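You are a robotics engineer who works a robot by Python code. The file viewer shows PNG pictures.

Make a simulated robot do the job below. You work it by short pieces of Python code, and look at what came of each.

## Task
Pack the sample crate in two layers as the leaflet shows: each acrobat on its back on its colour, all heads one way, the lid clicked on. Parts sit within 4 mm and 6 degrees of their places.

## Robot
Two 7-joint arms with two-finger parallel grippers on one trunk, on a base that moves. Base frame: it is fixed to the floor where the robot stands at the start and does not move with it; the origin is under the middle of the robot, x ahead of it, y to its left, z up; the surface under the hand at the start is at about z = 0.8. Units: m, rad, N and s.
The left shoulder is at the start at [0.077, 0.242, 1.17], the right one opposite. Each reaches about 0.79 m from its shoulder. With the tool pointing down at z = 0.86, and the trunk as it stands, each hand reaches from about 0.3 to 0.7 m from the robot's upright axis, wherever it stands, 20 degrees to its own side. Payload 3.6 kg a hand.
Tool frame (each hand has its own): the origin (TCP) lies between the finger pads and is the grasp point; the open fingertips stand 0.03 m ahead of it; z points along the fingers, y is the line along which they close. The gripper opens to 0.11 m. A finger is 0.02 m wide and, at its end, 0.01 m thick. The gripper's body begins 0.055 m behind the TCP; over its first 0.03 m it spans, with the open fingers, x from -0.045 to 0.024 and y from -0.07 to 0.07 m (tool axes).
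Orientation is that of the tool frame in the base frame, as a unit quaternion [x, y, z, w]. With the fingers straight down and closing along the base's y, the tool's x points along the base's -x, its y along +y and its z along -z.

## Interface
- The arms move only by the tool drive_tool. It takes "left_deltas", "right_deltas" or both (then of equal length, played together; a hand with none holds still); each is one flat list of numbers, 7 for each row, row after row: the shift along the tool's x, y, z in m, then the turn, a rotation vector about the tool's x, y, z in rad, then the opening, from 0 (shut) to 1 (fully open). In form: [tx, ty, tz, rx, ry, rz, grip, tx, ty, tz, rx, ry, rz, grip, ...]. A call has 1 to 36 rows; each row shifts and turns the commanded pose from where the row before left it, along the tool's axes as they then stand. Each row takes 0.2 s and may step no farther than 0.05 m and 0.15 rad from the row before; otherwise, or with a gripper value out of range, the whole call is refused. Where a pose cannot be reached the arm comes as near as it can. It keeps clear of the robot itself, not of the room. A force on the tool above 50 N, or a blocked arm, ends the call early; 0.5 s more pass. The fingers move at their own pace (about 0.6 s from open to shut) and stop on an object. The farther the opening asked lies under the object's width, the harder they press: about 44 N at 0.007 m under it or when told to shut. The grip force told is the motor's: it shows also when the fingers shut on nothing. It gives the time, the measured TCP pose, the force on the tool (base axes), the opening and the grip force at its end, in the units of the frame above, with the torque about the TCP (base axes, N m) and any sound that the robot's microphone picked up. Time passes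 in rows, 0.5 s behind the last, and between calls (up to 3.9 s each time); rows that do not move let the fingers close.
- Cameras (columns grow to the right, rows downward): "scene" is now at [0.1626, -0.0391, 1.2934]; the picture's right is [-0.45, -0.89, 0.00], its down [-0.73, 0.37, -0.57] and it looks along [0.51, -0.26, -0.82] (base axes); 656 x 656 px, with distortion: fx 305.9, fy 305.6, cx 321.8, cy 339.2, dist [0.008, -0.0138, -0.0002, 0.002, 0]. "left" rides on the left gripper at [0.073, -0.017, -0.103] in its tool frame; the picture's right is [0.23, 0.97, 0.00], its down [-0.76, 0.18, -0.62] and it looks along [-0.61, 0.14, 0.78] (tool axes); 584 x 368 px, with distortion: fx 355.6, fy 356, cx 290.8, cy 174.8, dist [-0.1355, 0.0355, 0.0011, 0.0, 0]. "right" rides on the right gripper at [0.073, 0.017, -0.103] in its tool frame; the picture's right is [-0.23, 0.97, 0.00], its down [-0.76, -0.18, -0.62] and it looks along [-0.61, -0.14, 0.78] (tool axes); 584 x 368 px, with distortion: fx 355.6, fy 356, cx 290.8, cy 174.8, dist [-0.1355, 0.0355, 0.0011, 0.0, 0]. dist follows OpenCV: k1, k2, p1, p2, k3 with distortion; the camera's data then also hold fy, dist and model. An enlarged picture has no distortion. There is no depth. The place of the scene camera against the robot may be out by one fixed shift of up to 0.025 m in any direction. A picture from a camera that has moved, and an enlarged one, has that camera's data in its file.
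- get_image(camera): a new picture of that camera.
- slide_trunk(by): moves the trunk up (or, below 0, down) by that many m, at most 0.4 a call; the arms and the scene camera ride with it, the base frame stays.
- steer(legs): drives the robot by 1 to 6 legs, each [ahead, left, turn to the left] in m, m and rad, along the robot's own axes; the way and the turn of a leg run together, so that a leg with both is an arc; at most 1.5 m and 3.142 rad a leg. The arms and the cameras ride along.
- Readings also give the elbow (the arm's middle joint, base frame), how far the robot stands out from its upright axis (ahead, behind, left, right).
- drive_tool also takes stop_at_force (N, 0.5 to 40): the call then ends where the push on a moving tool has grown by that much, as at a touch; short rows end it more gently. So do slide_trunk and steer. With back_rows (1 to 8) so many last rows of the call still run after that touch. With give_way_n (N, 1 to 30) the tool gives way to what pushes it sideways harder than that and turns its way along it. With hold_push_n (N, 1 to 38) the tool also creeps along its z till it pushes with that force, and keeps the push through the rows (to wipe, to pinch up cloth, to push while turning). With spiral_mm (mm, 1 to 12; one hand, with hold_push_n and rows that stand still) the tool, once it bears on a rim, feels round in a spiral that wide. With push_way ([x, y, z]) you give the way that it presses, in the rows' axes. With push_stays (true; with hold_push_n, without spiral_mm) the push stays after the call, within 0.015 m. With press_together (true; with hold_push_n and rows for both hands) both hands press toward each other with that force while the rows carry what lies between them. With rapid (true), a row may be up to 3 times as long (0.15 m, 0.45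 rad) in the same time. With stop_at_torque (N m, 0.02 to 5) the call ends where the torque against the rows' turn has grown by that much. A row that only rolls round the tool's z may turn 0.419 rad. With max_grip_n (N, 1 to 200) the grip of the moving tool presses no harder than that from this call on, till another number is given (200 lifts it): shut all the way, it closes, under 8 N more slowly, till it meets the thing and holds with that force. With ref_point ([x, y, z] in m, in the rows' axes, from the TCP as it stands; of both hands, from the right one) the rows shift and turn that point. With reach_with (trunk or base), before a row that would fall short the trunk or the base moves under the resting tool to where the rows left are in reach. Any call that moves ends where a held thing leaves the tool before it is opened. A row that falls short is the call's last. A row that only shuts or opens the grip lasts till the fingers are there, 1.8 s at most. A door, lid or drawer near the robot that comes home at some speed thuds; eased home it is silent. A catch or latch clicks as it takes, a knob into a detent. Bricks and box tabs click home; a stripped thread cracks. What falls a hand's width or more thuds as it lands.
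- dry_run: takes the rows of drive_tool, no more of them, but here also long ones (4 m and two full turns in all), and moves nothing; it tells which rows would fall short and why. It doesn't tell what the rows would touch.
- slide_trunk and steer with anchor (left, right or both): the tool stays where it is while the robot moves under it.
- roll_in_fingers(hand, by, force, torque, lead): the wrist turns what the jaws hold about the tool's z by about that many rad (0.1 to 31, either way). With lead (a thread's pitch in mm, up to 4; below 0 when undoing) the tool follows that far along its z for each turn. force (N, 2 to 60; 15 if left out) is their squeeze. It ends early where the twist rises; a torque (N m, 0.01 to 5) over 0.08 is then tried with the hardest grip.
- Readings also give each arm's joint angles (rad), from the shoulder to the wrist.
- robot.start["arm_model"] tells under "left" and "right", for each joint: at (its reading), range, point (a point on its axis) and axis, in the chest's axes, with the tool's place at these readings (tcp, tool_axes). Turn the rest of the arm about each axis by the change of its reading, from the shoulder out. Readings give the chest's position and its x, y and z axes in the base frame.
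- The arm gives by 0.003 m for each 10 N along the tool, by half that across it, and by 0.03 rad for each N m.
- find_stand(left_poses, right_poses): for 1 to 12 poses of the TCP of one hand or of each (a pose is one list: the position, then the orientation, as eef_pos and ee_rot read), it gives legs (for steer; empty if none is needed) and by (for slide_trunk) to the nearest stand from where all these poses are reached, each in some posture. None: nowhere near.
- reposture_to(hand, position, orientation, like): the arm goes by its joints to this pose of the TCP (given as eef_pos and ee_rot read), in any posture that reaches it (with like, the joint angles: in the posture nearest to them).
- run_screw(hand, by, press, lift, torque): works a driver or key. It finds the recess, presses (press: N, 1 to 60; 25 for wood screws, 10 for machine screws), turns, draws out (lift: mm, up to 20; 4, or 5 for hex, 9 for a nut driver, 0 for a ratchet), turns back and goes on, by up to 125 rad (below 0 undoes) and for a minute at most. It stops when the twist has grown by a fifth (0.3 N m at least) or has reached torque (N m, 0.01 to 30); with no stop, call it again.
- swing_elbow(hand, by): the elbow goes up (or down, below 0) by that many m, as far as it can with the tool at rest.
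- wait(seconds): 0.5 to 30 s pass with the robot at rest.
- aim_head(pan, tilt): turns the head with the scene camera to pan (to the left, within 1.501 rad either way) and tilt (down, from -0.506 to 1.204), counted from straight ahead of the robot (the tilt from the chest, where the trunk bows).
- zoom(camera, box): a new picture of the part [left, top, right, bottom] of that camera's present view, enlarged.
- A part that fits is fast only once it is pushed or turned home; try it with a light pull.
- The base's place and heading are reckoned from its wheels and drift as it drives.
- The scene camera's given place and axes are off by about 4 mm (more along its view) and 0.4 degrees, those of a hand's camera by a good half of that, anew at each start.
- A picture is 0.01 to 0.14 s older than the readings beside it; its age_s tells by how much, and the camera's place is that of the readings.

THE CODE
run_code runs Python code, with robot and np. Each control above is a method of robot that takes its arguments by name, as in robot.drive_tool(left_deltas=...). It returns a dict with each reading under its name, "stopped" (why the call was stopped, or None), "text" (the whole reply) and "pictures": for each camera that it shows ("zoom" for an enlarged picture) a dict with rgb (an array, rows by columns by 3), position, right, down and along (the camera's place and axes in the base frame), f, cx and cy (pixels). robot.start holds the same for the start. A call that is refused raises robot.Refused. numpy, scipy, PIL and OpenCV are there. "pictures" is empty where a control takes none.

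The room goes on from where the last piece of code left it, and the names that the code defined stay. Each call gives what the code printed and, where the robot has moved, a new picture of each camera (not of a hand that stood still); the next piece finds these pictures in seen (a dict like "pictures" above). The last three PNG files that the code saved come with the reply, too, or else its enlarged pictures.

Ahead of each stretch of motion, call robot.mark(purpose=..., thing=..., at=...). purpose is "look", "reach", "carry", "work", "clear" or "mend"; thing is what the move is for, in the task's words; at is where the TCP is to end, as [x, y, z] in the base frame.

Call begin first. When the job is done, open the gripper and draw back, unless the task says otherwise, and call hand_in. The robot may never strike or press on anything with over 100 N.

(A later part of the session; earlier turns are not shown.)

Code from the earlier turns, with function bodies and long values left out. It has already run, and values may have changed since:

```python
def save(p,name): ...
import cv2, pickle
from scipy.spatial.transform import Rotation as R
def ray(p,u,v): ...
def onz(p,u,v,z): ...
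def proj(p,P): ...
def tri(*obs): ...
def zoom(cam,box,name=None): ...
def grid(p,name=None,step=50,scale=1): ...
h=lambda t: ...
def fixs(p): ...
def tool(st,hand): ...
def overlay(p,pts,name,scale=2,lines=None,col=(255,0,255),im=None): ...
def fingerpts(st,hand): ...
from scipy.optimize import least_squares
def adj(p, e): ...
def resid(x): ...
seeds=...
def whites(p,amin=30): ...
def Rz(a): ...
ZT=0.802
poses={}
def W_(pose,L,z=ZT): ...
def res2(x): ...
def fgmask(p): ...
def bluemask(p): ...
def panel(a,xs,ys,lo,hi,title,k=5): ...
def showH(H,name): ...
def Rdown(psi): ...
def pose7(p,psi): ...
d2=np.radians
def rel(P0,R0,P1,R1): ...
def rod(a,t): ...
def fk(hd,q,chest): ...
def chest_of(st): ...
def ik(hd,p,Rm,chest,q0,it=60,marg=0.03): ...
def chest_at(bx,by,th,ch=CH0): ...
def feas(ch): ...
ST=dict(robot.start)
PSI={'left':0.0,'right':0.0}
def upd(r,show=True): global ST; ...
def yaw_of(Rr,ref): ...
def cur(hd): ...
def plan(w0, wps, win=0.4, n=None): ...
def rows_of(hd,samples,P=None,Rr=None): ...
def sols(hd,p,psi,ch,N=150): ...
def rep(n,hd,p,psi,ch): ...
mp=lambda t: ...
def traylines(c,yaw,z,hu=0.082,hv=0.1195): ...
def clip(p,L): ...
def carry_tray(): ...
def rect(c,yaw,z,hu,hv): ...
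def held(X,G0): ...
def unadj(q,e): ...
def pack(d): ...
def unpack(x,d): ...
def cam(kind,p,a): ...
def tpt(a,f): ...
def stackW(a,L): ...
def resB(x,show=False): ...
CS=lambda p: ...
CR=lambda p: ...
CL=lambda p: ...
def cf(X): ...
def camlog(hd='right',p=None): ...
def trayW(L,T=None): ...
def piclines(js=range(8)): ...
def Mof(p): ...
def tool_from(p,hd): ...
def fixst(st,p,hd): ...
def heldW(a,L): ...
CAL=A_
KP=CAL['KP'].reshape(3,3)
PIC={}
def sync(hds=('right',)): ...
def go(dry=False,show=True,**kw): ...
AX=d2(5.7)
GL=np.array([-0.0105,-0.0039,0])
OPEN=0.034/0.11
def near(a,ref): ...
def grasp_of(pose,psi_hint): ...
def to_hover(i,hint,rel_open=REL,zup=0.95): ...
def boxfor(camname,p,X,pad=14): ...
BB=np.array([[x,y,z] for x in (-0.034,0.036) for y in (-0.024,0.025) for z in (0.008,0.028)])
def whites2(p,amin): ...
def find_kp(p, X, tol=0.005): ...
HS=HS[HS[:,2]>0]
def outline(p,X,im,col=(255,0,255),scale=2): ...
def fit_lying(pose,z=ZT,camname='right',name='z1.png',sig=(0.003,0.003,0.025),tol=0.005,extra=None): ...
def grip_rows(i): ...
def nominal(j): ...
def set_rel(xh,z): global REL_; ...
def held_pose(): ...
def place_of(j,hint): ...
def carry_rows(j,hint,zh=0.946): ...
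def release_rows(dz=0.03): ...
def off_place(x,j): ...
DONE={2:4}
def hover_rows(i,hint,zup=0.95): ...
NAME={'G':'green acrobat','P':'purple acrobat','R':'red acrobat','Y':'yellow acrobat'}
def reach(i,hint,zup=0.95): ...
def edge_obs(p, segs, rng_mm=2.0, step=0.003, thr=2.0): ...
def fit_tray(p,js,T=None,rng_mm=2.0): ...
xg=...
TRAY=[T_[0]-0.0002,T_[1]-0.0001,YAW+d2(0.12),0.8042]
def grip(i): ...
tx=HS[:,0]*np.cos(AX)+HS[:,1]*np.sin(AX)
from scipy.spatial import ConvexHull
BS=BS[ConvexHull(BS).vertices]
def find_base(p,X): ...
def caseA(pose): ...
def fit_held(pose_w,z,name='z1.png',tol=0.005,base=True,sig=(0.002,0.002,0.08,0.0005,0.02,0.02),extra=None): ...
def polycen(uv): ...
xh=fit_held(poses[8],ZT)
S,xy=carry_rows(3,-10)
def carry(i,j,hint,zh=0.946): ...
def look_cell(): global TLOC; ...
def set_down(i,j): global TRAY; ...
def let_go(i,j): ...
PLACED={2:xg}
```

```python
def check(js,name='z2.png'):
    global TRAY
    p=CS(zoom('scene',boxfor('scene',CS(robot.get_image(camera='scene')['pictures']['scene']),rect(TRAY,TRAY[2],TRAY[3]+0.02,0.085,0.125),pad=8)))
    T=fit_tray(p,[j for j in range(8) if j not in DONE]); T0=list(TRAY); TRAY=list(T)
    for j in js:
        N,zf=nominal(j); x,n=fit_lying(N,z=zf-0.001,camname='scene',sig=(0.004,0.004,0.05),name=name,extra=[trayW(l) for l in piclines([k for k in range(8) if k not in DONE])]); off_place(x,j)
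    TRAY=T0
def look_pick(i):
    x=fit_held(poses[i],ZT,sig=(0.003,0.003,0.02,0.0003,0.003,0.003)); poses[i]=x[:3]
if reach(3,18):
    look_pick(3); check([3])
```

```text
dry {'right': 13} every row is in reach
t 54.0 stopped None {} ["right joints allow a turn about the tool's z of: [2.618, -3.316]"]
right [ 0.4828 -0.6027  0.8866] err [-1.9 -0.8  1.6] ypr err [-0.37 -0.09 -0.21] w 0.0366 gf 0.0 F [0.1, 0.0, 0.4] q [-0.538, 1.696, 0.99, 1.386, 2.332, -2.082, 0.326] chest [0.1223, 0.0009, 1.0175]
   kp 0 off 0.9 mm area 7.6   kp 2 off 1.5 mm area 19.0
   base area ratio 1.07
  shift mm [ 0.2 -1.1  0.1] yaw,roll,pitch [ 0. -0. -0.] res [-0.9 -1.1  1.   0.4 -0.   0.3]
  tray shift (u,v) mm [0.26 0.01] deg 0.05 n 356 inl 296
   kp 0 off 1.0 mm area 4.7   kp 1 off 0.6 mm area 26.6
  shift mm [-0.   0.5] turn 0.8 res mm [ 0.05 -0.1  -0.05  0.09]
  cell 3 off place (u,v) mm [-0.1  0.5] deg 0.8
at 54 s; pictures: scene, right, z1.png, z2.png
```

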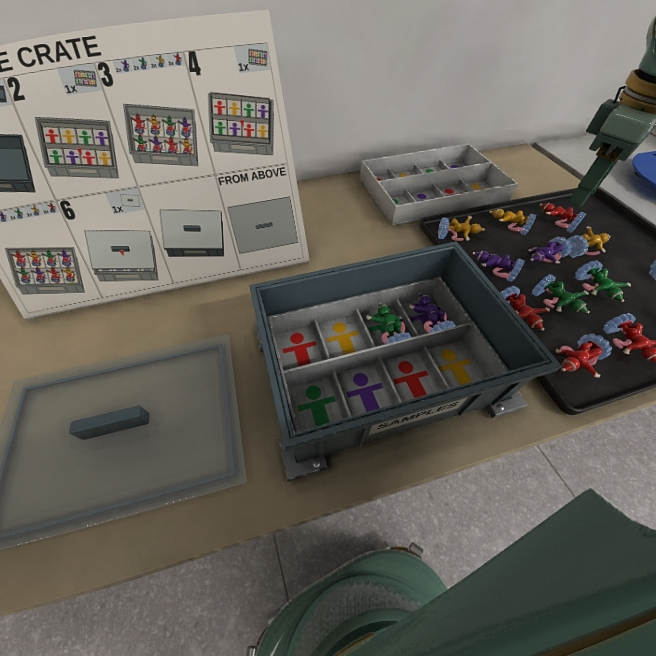

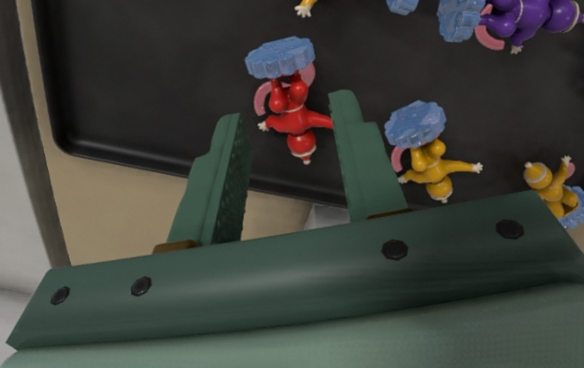

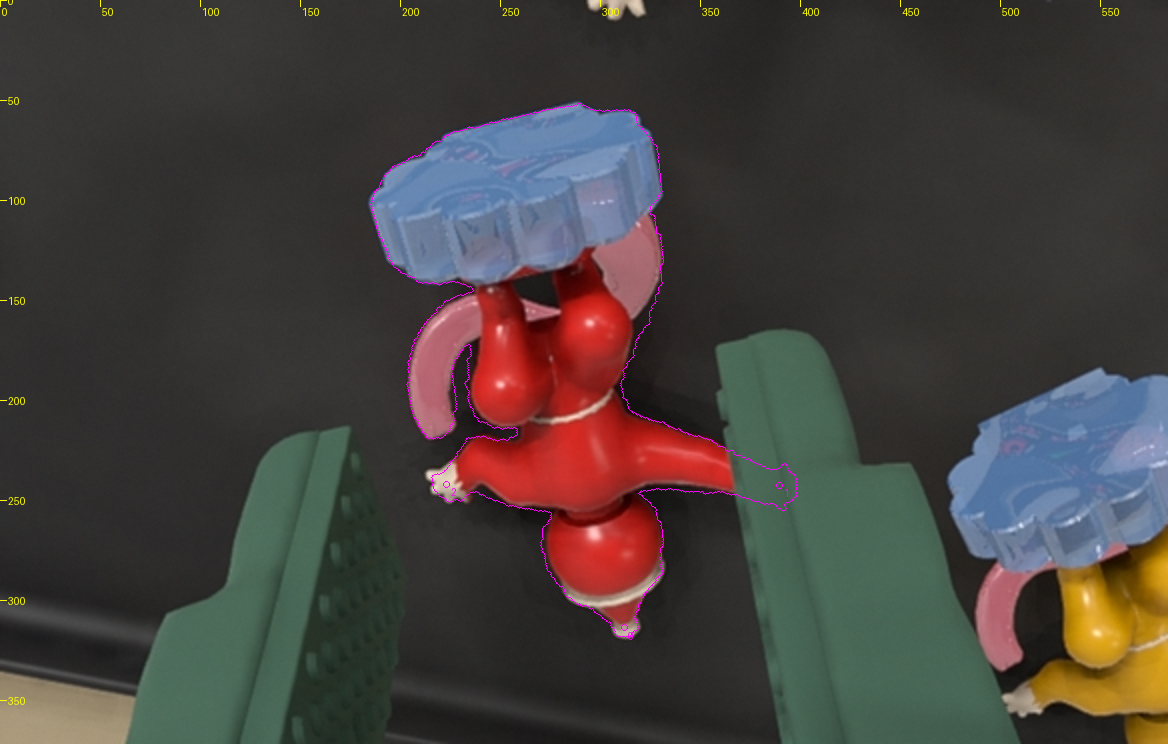

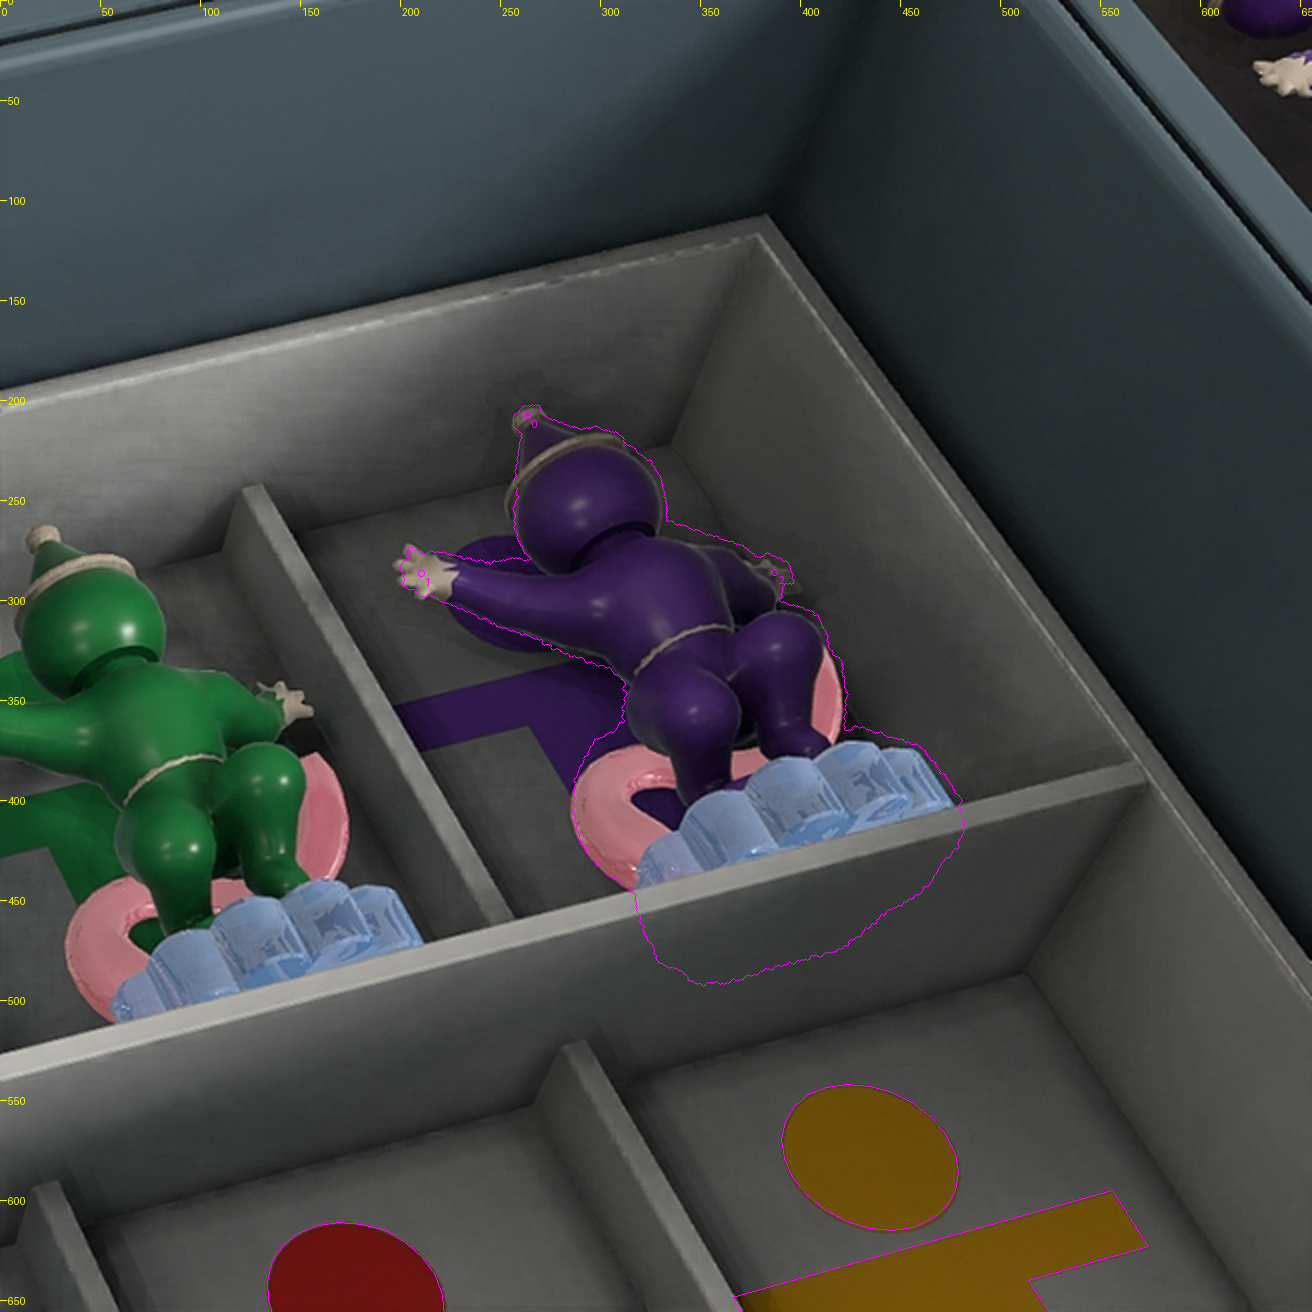

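```python
_hr=hover_rows
def hover_rows(i,hint,zup=0.95):
    S,xy=_hr(i,hint,zup); g=S[0,4]; S[:,4]=np.where(S[:,4]>(g+OPEN)/2,OPEN,g); return S,xy
def take(i,j,hint,zh=0.946):
    r=grip(i); w=r['right_grip_width']
    xh=fit_held(poses[i],ZT,name='z2.png'); set_rel(xh,ZT); print('  in hand',(REL_[0]*1000).round(1),np.degrees(near(REL_[1]+AX,0)).round(1))
    if not(0.017<w<0.023) or r['stopped']: print('ODD GRIP'); return False
    if carry(i,j,hint,zh): look_cell(); return True
take(3,0,-10)
```

```text
t 56.9 stopped None {} ["right joints allow a turn about the tool's z of: [2.793, -3.142]"]
right [ 0.4847 -0.6018  0.8479] err [-0.2  1.1 -1.6] ypr err [-0.11  0.1   0.08] w 0.0198 gf 10.7 F [-1.1, -0.4, 2.1] q [-0.604, 1.695, 0.944, 1.389, 2.264, -1.922, 0.232] chest [0.1222, 0.001, 1.0176]
   kp 0 off 1.5 mm area 6.1
   base area ratio 1.06
  shift mm [-1.7  0.8 -0. ] yaw,roll,pitch [ 0.1  0.1 -0.4] res [-0.1 -0.2  0.   0.2]
  in hand [  9.3   3.  -45.9] 0.2
dry {'right': 18} right hand would fall short: row 17 (row 17: joint 2 at its end (1 is at the shoulder); short by 0.016 m and 0.017 rad; another posture of the arm reaches the last pose; with reach_with the robot looks for a place from which the rows are in reach)
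at 57 s; pictures: scene, right, z2.png
```

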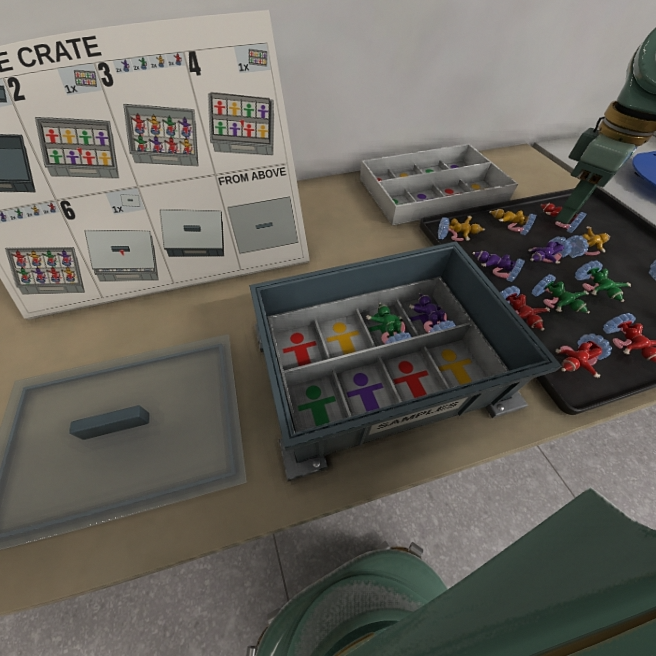

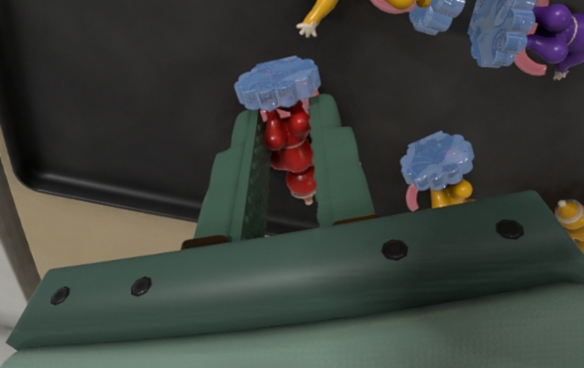

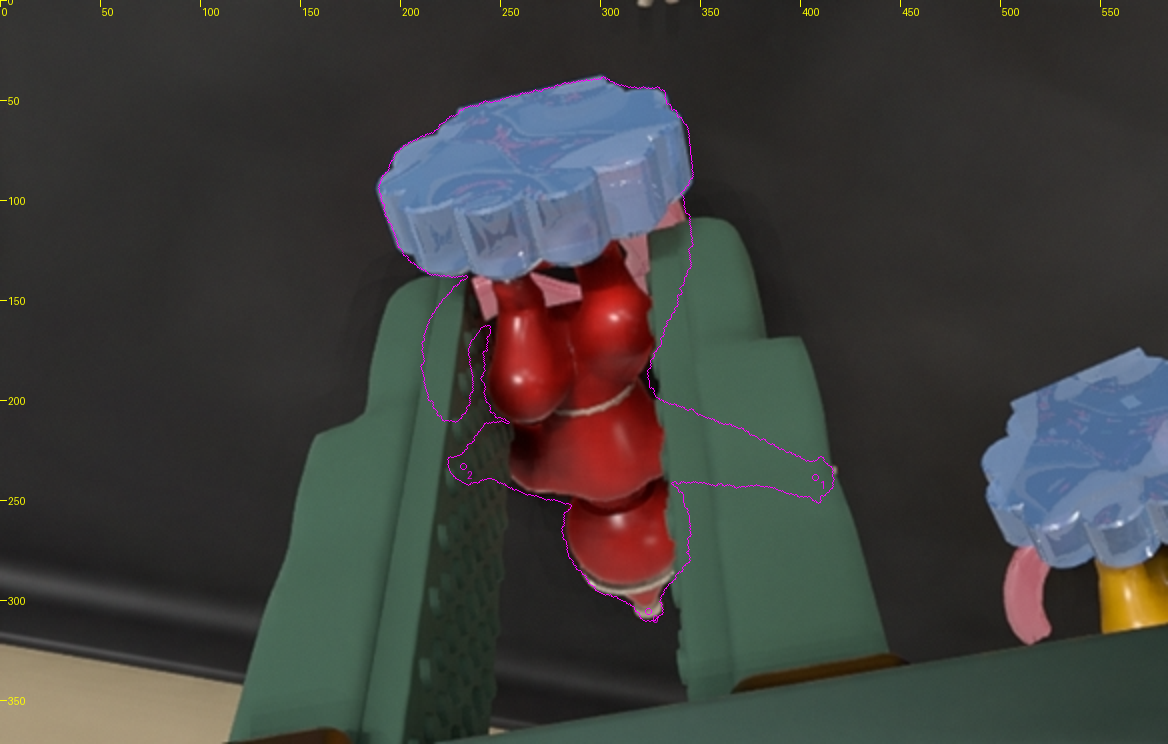

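```python
CORR={}
def sync(hds=('right',)):
    for hd in hds:
        PIC[hd]=robot.get_image(camera=hd)['pictures'][hd]; P,Rr=tool_from(PIC[hd],hd)
        P2,R2=tool(ST,hd); dR=R.from_rotvec(0.3*(R2*Rr.inv()).as_rotvec()); Pm=(P+P2)/2
        CORR[hd]=(P,Pm,dR,np.array(PIC[hd]['position']))
        ST[hd+'_eef_pos']=Pm; ST[hd+'_ee_rot']=(dR*Rr).as_quat()
def fixh(p,hd):
    if hd not in CORR or np.linalg.norm(p['position']-CORR[hd][3])>1e-6: return p
    P,Pm,dR,_=CORR[hd]; q=dict(p); q['position']=dR.apply(p['position']-P)+Pm
    for k in ('right','down','along'): q[k]=dR.apply(p[k])
    return q
CR=lambda p:cam('r',fixh(p,'right'),CAL); CL=lambda p:cam('l',fixh(p,'left'),CAL)
c=cur('right'); S=plan(c,[(c[0],c[1],c[2]+0.012,c[3],0,0.06),(c[0]-0.01,c[1]+0.01,0.905,c[3],0,0.15)],win=0.3)
x,y,a,zf=place_of(0,d2(-10))
robot.mark(purpose='carry',thing='red acrobat',at=[float(x),float(y),0.853])
r=go(right=S)
r=upd(robot.slide_trunk(by=0.20,anchor='right')); sync(('right','left')); print(r['right_elbow'],r['chest position'],r['chest axes'],r['trunk travel left (down, up)'])
for j in (0,6):
    S,xy=carry_rows(j,-10); S=S[S[:,2]>0] ; c=cur('right'); x,y,a,zf=place_of(j,d2(-10))
    S=plan(c,[(*(c[:2]*0.45+0.55*np.array([x,y])),0.957,c[3]*0.45+0.55*a,0),(x,y,0.951,a,0,0.2),(x,y,0.946,a,0,0.06)]); go(dry=True,right=np.vstack([S,[x,y,0.853,a,0]]))
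```

```text
t 58.1 stopped None {} ["right joints allow a turn about the tool's z of: [2.618, -3.491]"]
right [ 0.4742 -0.5913  0.9047] err [-0.5  0.6 -0.3] ypr err [ 0.09 -0.17 -0.05] w 0.0198 gf 11.0 F [-0.5, 0.1, 0.5] q [-0.443, 1.677, 0.967, 1.442, 2.389, -2.185, 0.417] chest [0.1223, 0.0009, 1.0175]
t 61.9 stopped None
left [0.4202 0.2499 1.1385] ypr [-100.3    -0.16    0.01] w 0.0552 gf 0.0 F [0.5, -0.1, -0.5] q [1.97, 0.969, -1.538, 1.998, 2.581, -2.162, 0.056]
right [ 0.4758 -0.5896  0.9041] ypr [17.61  0.11  0.02] w 0.0198 gf 10.8 F [-0.2, -1.2, -0.2] q [-1.18, 2.131, 0.494, 1.016, 2.546, -1.152, -0.276]
[0.2402, -0.5004, 1.2407] [0.0444, -0.0002, 1.2183] [[0.9926, 0.0, -0.1211], [0.0, 1.0, 0.0001], [0.1211, -0.0001, 0.9926]] [-0.332, 0.431]
dry {'right': 16} right hand would fall short: row 12, 13, 14, 15, 16 (row 12: joint 1, 2 at its end (1 is at the shoulder); short by 0.014 m and 0.017 rad; another posture of the arm reaches the last pose; with reach_with the robot looks for a place from which the rows are in reach)
dry {'right': 14} right hand would fall short: row 14 (row 14: joint 1, 2 at its end (1 is at the shoulder); short by 0.028 m and 0.0 rad; another posture of the arm reaches the last pose; with reach_with the robot looks for a place from which the rows are in reach)
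at 62 s; pictures: scene, right, left
```

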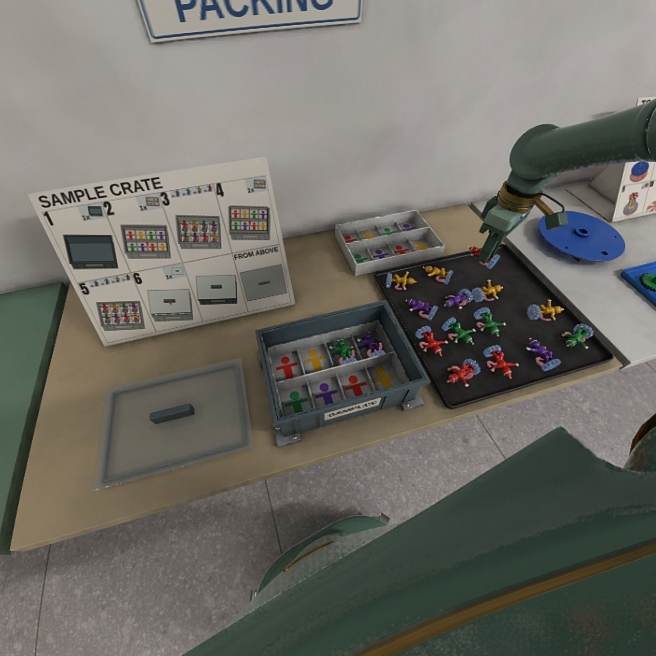

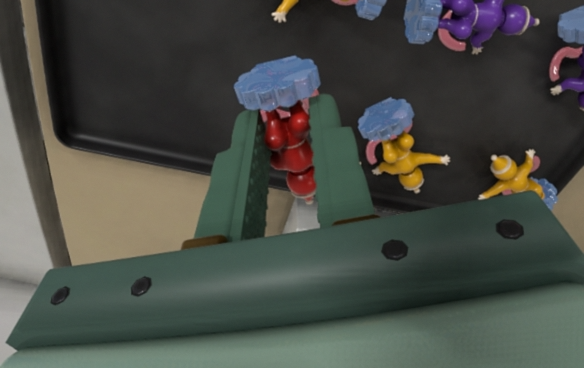

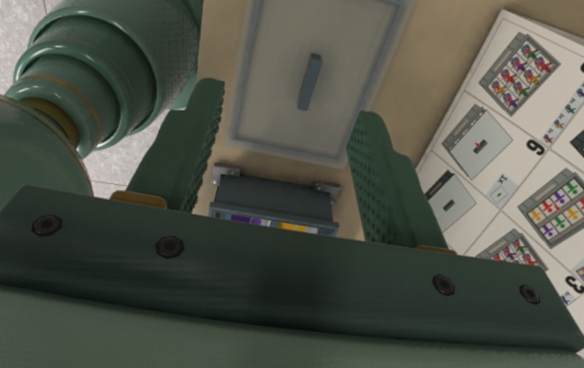

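```python
CH2=chest_of(ST); q0=np.array(ST['right_joint angles'])
x,y,a,zf=place_of(0,d2(-10))
def jpath(q0,q1,ch,hd='right'):
    out=[]
    for s in np.linspace(0,1,21):
        p,Rm,J,Pp=fk(hd,q0+(q1-q0)*s,ch); out.append([*p,np.degrees(np.arccos(-Rm[2,2])),*(p+Rm[:,2]*0.05),*Pp[3]])
    return np.array(out)
for zt in (0.96,1.0):
    Ss=[s for s in sols('right',[x,y,zt],a,CH2,N=250) if s[1][5]<0 and s[1][4]>0 and s[1][1]<1.57]
    Ss.sort(key=lambda s:s[2][2]); print(zt,len(Ss))
    for mg,q1,el in Ss[::max(1,len(Ss)//7)]:
        Pth=jpath(q0,q1,CH2); d=np.array([x,y,zt])-Pth[0,:3]; dev=np.linalg.norm(np.cross(Pth[:,:3]-Pth[0,:3],d/np.linalg.norm(d)),axis=1)
        print(q1.round(2),'el',el.round(2),'dev %.2f'%dev.max(),'minz %.3f'%Pth[:,2].min(),'maxz %.2f'%Pth[:,2].max(),'tilt %.0f'%Pth[:,3].max())
print(Pth[::2].round(2))
```

```text
0.96 29
[ 0.97  0.3  -0.9   1.84  2.24 -2.86  2.61] el [ 0.31 -0.31  1.03] dev 0.25 minz 0.803 maxz 0.96 tilt 44
[ 1.05  0.36 -1.    1.84  2.11 -2.61  2.45] el [ 0.31 -0.33  1.05] dev 0.24 minz 0.799 maxz 0.96 tilt 39
[ 1.13  0.4  -1.1   1.84  2.05 -2.44  2.36] el [ 0.32 -0.34  1.07] dev 0.23 minz 0.800 maxz 0.96 tilt 37
[ 1.27  0.45 -1.27  1.84  2.01 -2.21  2.26] el [ 0.33 -0.35  1.1 ] dev 0.21 minz 0.801 maxz 0.96 tilt 35
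[ 1.59  0.48 -1.66  1.84  1.99 -1.76  2.1 ] el [ 0.35 -0.36  1.18] dev 0.19 minz 0.801 maxz 0.96 tilt 34
[ 2.04  0.32 -2.21  1.84  2.11 -1.16  1.85] el [ 0.36 -0.32  1.3 ] dev 0.17 minz 0.789 maxz 0.96 tilt 43
[ 2.24  0.12 -2.49  1.84  2.31 -0.83  1.6 ] el [ 0.34 -0.26  1.36] dev 0.17 minz 0.778 maxz 0.96 tilt 53
[ 2.27  0.08 -2.54  1.84  2.37 -0.77  1.53] el [ 0.34 -0.25  1.37] dev 0.17 minz 0.775 maxz 0.96 tilt 56
1.0 23
[ 1.12  0.34 -0.96  1.86  2.4  -2.86  2.71] el [ 0.33 -0.32  1.07] dev 0.22 minz 0.830 maxz 1.00 tilt 45
[ 1.19  0.38 -1.05  1.86  2.26 -2.61  2.53] el [ 0.33 -0.33  1.09] dev 0.21 minz 0.826 maxz 1.00 tilt 41
[ 1.28  0.42 -1.16  1.86  2.19 -2.42  2.42] el [ 0.34 -0.35  1.11] dev 0.20 minz 0.825 maxz 1.00 tilt 39
[ 1.35  0.45 -1.24  1.86  2.15 -2.3   2.35] el [ 0.34 -0.35  1.13] dev 0.19 minz 0.825 maxz 1.00 tilt 37
[ 1.44  0.47 -1.35  1.86  2.13 -2.15  2.28] el [ 0.35 -0.36  1.15] dev 0.18 minz 0.826 maxz 1.00 tilt 36
[ 1.68  0.49 -1.64  1.86  2.11 -1.82  2.13] el [ 0.35 -0.36  1.21] dev 0.17 minz 0.826 maxz 1.00 tilt 37
[ 2.34  0.14 -2.47  1.86  2.43 -0.89  1.55] el [ 0.33 -0.27  1.39] dev 0.15 minz 0.802 maxz 1.00 tilt 56
[ 2.4   0.05 -2.57  1.86  2.56 -0.79  1.41] el [ 0.32 -0.24  1.4 ] dev 0.15 minz 0.800 maxz 1.00 tilt 60
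[[ 0.47 -0.59  0.9   0.71  0.47 -0.59  0.85  0.24 -0.5   1.24]
 [ 0.41 -0.66  0.93  4.64  0.41 -0.66  0.88  0.17 -0.53  1.26]
 [ 0.35 -0.66  0.9  12.17  0.36 -0.66  0.85  0.11 -0.55  1.23]
 [ 0.34 -0.59  0.84 24.89  0.35 -0.58  0.79  0.08 -0.55  1.18]
 [ 0.38 -0.47  0.8  39.85  0.39 -0.44  0.76  0.1  -0.54  1.12]
 [ 0.44 -0.31  0.81 53.07  0.45 -0.27  0.78  0.15 -0.51  1.08]
 [ 0.46 -0.16  0.87 60.22  0.46 -0.11  0.84  0.23 -0.47  1.08]
 [ 0.45 -0.04  0.93 57.86  0.44 -0.    0.9   0.31 -0.41  1.12]
 [ 0.41  0.01  0.96 45.37  0.4   0.04  0.93  0.35 -0.36  1.2 ]
 [ 0.4  -0.01  0.97 25.02  0.39  0.01  0.92  0.36 -0.3   1.3 ]
 [ 0.44 -0.09  1.    0.71  0.44 -0.09  0.95  0.32 -0.24  1.4 ]]
at 62 s; pictures: none, as the robot has not moved
```

```python
best=[]
P0=cur('right')[:3]
for bx in (0.33,0.36,0.39,0.42):
  for by in (-0.54,-0.48,-0.42,-0.36):
    for bz in (0.96,):
      for psi in (d2(5),):
        for sd in ([1.0,1.3,-1.2,2.2,2,-1.6,0.8],[1.5,1.3,-1.5,2.2,2,-1.6,0.8],[2.0,1.3,-1.8,2.2,2.3,-1.4,0.8],[2.4,1.2,-2.1,2.2,2.5,-1.3,0.8],[1.8,1.1,-1.8,2.0,2.3,-1.4,0.8]):
          q1,e=ik('right',np.array([bx,by,bz]),Rdown(psi).as_matrix(),CH2,sd)
          if e>1e-3 or q1[1]>1.55: continue
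          Pth=jpath(q0,q1,CH2); d=np.array([bx,by,bz])-Pth[0,:3]; dev=np.linalg.norm(np.cross(Pth[:,:3]-Pth[0,:3],d/np.linalg.norm(d)),axis=1).max()
          Ltot=np.linalg.norm(np.diff(Pth[:,:3],axis=0),axis=1).sum()+np.linalg.norm(np.array([x,y,0.95])-[bx,by,bz])
          best.append((Ltot,dev,Pth[:,2].min(),Pth[:,2].max(),Pth[:,3].max(),(bx,by,bz),q1,Pth[-1,7:]))
best=[b for b in best if b[2]>0.9]
best.sort(key=lambda b:b[0]+b[4]*0.003)
for b in best[:12]: print('L %.2f dev %.3f z %.3f..%.3f tilt %.0f'%b[:5],b[5],b[6].round(2),b[7].round(2))
print(jpath(q0,best[0][6],CH2)[::2].round(3))
```

```text
L 0.71 dev 0.123 z 0.904..0.960 tilt 11 (0.33, -0.36, 0.96) [ 1.08  1.48 -1.19  2.3   1.91 -1.73  1.27] [ 0.12 -0.55  1.19]
L 0.72 dev 0.132 z 0.904..0.971 tilt 7 (0.36, -0.42, 0.96) [ 1.07  1.51 -1.15  2.09  1.95 -1.69  1.01] [ 0.11 -0.55  1.2 ]
L 0.72 dev 0.134 z 0.904..0.960 tilt 11 (0.36, -0.36, 0.96) [ 1.12  1.39 -1.19  2.2   1.94 -1.79  1.26] [ 0.14 -0.54  1.18]
L 0.74 dev 0.144 z 0.904..0.970 tilt 8 (0.39, -0.42, 0.96) [ 1.11  1.42 -1.15  1.98  1.97 -1.76  1.01] [ 0.13 -0.55  1.19]
L 0.73 dev 0.144 z 0.904..0.960 tilt 12 (0.39, -0.36, 0.96) [ 1.16  1.31 -1.19  2.09  1.97 -1.83  1.25] [ 0.16 -0.54  1.17]
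L 0.77 dev 0.146 z 0.904..0.981 tilt 5 (0.39, -0.48, 0.96) [ 1.06  1.49 -1.11  1.84  2.   -1.7   0.78] [ 0.11 -0.55  1.2 ]
L 0.75 dev 0.143 z 0.904..0.968 tilt 10 (0.33, -0.36, 0.96) [ 1.47  1.48 -1.59  2.3   1.9  -1.68  1.25] [ 0.12 -0.55  1.2 ]
L 0.76 dev 0.150 z 0.904..0.967 tilt 11 (0.36, -0.36, 0.96) [ 1.49  1.4  -1.59  2.2   1.93 -1.7   1.23] [ 0.14 -0.54  1.2 ]
L 0.78 dev 0.155 z 0.904..0.982 tilt 7 (0.36, -0.42, 0.96) [ 1.47  1.52 -1.57  2.09  1.95 -1.66  1.  ] [ 0.11 -0.55  1.21]
L 0.77 dev 0.154 z 0.904..0.969 tilt 9 (0.42, -0.42, 0.96) [ 1.15  1.33 -1.15  1.87  1.99 -1.82  1.  ] [ 0.16 -0.54  1.17]
L 0.76 dev 0.152 z 0.904..0.960 tilt 13 (0.42, -0.36, 0.96) [ 1.19  1.23 -1.19  1.97  1.98 -1.87  1.22] [ 0.18 -0.53  1.16]
L 0.77 dev 0.156 z 0.904..0.966 tilt 12 (0.39, -0.36, 0.96) [ 1.5   1.33 -1.58  2.09  1.95 -1.71  1.21] [ 0.17 -0.54  1.2 ]
[[ 0.475 -0.59   0.904  0.715  0.475 -0.59   0.854  0.242 -0.499  1.239]
 [ 0.442 -0.608  0.935  3.23   0.44  -0.61   0.885  0.215 -0.512  1.266]
 [ 0.405 -0.616  0.952  5.544  0.401 -0.618  0.903  0.184 -0.523  1.283]
 [ 0.37  -0.612  0.958  7.348  0.364 -0.614  0.909  0.152 -0.533  1.289]
 [ 0.341 -0.596  0.955  8.85   0.333 -0.597  0.905  0.124 -0.541  1.285]
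 [ 0.321 -0.569  0.947 10.061  0.312 -0.568  0.897  0.102 -0.548  1.273]
 [ 0.311 -0.533  0.938 10.715  0.302 -0.531  0.889  0.087 -0.552  1.256]
 [ 0.31  -0.491  0.933 10.384  0.301 -0.488  0.884  0.082 -0.554  1.236]
 [ 0.315 -0.446  0.935  8.652  0.308 -0.443  0.885  0.086 -0.554  1.217]
 [ 0.323 -0.401  0.944  5.245  0.318 -0.4    0.894  0.097 -0.553  1.202]
 [ 0.33  -0.36   0.96   0.713  0.33  -0.36   0.91   0.116 -0.55   1.193]]
at 62 s; pictures: none, as the robot has not moved
```

```python
B=np.array([0.36,-0.40,0.968]); psi=d2(3)
q1,e=ik('right',B,Rdown(psi).as_matrix(),CH2,[1.15,1.48,-1.2,2.1,1.95,-1.72,1.1]); Pth=jpath(q0,q1,CH2); print(q1,e,Pth[:,2].round(3),Pth[:,3].max())
robot.mark(purpose='carry',thing='red acrobat',at=[float(x),float(y),0.853])
r=upd(robot.reposture_to(hand='right',position=[float(a) for a in B],orientation=[float(a) for a in Rdown(psi).as_quat()],like=[float(a) for a in q1])); PSI['right']=psi; sync()
c=cur('right'); x,y,a,zf=place_of(0,d2(-10))
S=plan(c,[(x,y,0.952,a,0,0.2),(x,y,0.946,a,0,0.06)]); t=go(dry=True,right=np.vstack([S,[x,y,0.853,a,0]]))
if 'every row' in t and 0.017<r['right_grip_width']<0.023:
    r=go(right=S); look_cell()
```

```text
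[ 1.1495  1.4839 -1.2049  2.1362  1.9745 -1.7417  1.1354] 7.929398537494013e-07 [0.904 0.923 0.94  0.952 0.962 0.967 0.97  0.97  0.968 0.965 0.96  0.955 0.95  0.947 0.944 0.943 0.944 0.947 0.952 0.959 0.968] 8.617802050524276
t 66.0 stopped None
left [0.4205 0.2497 1.1395] ypr [-100.3    -0.31    0.19] w 0.0552 gf 0.1 F [0.6, -0.5, 0.3] q [1.972, 0.969, -1.536, 1.998, 2.583, -2.164, 0.058]
right [ 0.3591 -0.4012  0.9686] ypr [2.98 0.   0.  ] w 0.0198 gf 10.7 F [0.3, 0.0, -0.8] q [1.094, 1.484, -1.147, 2.14, 1.974, -1.747, 1.138]
dry {'right': 12} every row is in reach
t 68.7 stopped None {} ["right joints allow a turn about the tool's z of: [0.873, -5.585]"]
right [ 0.4377 -0.0859  0.9456] err [ 1.  -0.5 -0.4] ypr err [0.15 0.04 0.05] w 0.0198 gf 10.5 F [0.0, -0.3, -0.3] q [1.356, 0.471, -1.419, 1.824, 1.948, -2.009, 2.166] chest [0.0437, -0.0006, 1.219]

  shift mm [0. 0. 0.] yaw,roll,pitch [0. 0. 0.] res []
  tray shift (u,v) mm [ 0.18 -0.87] deg 0.13 n 157 inl 117
at 69 s; pictures: scene, right, z1.png
```

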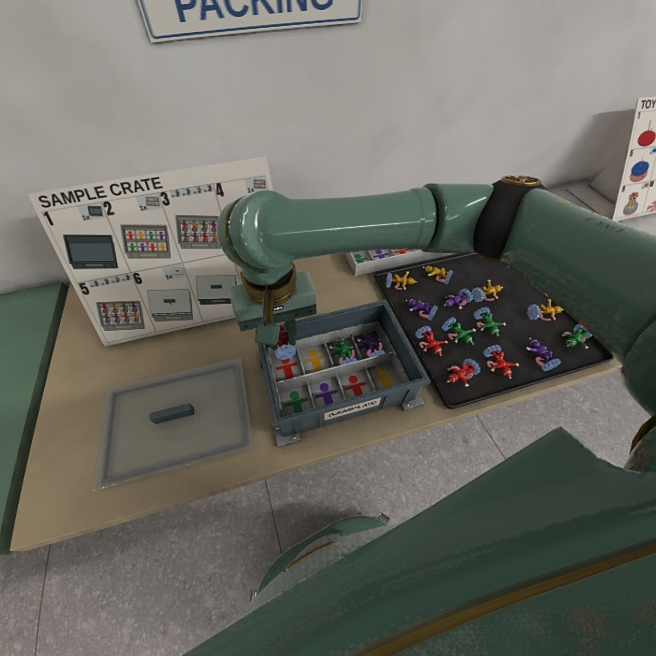

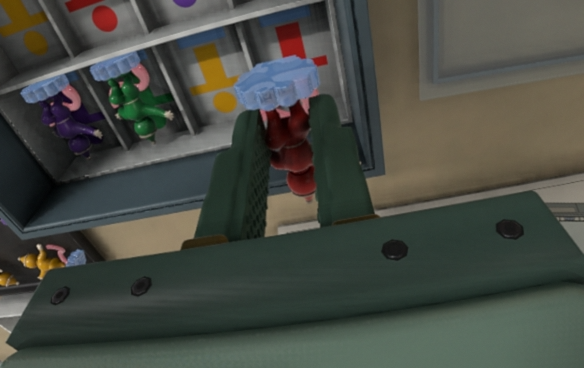

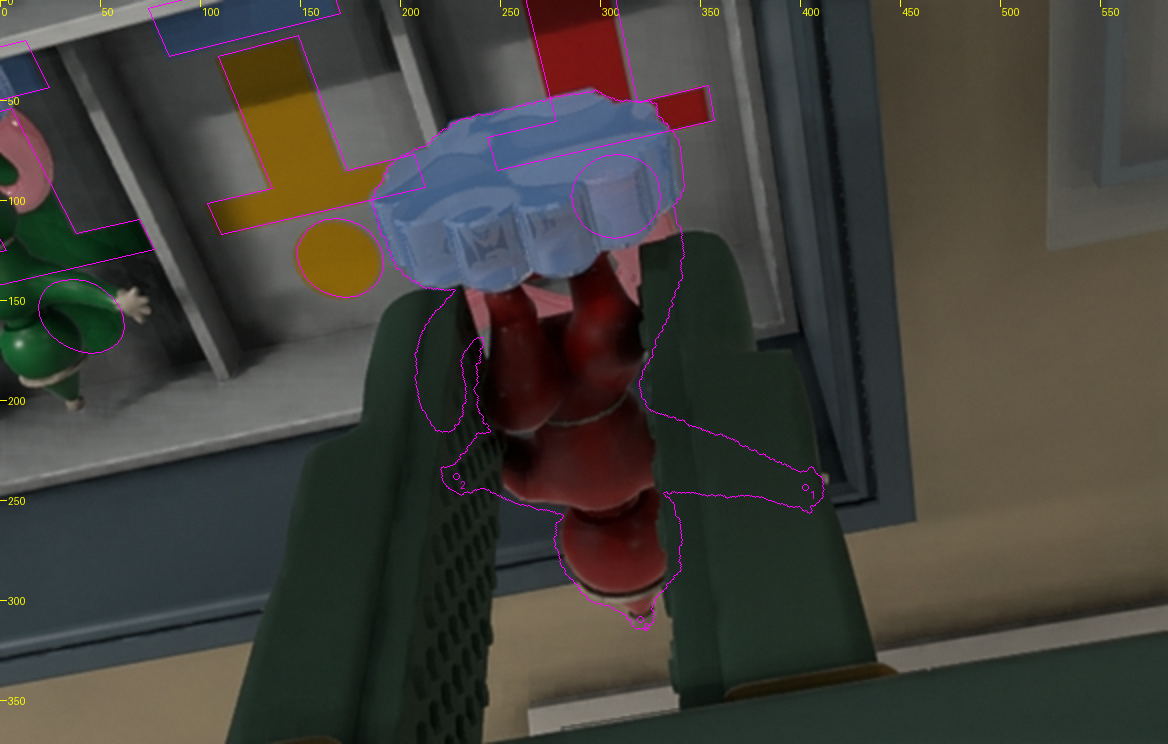

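```python
REL_=(REL_[0]+[0.0004,0,-0.0006],REL_[1])
def put(i,j,nxt=None,hint=None,zup=0.95):
    if not set_down(i,j): print('CHECK'); return False
    let_go(i,j)
    if nxt and reach(nxt,hint,zup): look_pick(nxt); check([j])
put(3,0,2,34)
```

```text
correction mm [-1.5  0. ]
t 70.5 stopped None {} ["right joints allow a turn about the tool's z of: [0.873, -4.887]"]
right [ 0.437  -0.086   0.8531] err [ 0.8 -0.1  0.7] ypr err [ 0.08  0.03 -0.01] w 0.0198 gf 10.8 F [-0.4, 0.4, -1.1] q [1.14, 0.438, -1.419, 1.698, 1.662, -1.868, 2.002] chest [0.0437, -0.0004, 1.2191]
  cell 0 off place (u,v) mm [ 0.7 -0.5] deg 0.2
t 72.0 stopped None {} ["right joints allow a turn about the tool's z of: [0.873, -5.061]"]
right [ 0.4367 -0.0854  0.8823] err [-0.3  0.6 -0.8] ypr err [-0.01  0.08  0.04] w 0.0278 gf 0.1 F [0.5, 0.9, -0.5] q [1.204, 0.45, -1.421, 1.751, 1.749, -1.92, 2.063] chest [0.0437, -0.0005, 1.2191]
   kp 0 off 0.9 mm area 4.1   kp 2 off 1.0 mm area 14.4
  shift mm [-0.7  0.2] turn -0.9 res mm [ 0.04 -0.03 -0.04  0.04]
  cell 0 off place (u,v) mm [-0.  -0.4] deg -0.7
dry {'right': 15} every row is in reach
t 75.5 stopped None {} ["right joints allow a turn about the tool's z of: [2.967, -2.967]"]
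right [ 0.5128 -0.5211  0.8869] err [-2.3 -1.   1.9] ypr err [-0.24  0.05 -0.15] w 0.0335 gf 0.2 F [-0.1, 0.5, 0.0] q [1.045, 0.984, -0.93, 1.068, 1.784, -1.778, -0.052] chest [0.0437, -0.0007, 1.2187]
   kp 0 off 0.6 mm area 7.1   kp 2 off 0.6 mm area 17.3
   base area ratio 1.06
  shift mm [-0.4  0.1  0. ] yaw,roll,pitch [-0.  0. -0.] res [-1.  -0.6  1.   0.7 -0.1 -0.1]
  tray shift (u,v) mm [-0.01 -0.16] deg 0.05 n 291 inl 248
   kp 2 off 1.1 mm area 13.6
  shift mm [-0.8  0.9] turn -0.1 res mm [ 0.   -0.01]
  cell 0 off place (u,v) mm [-0.9  0.7] deg -0.1
at 75 s; pictures: scene, right, z1.png, z2.png
```

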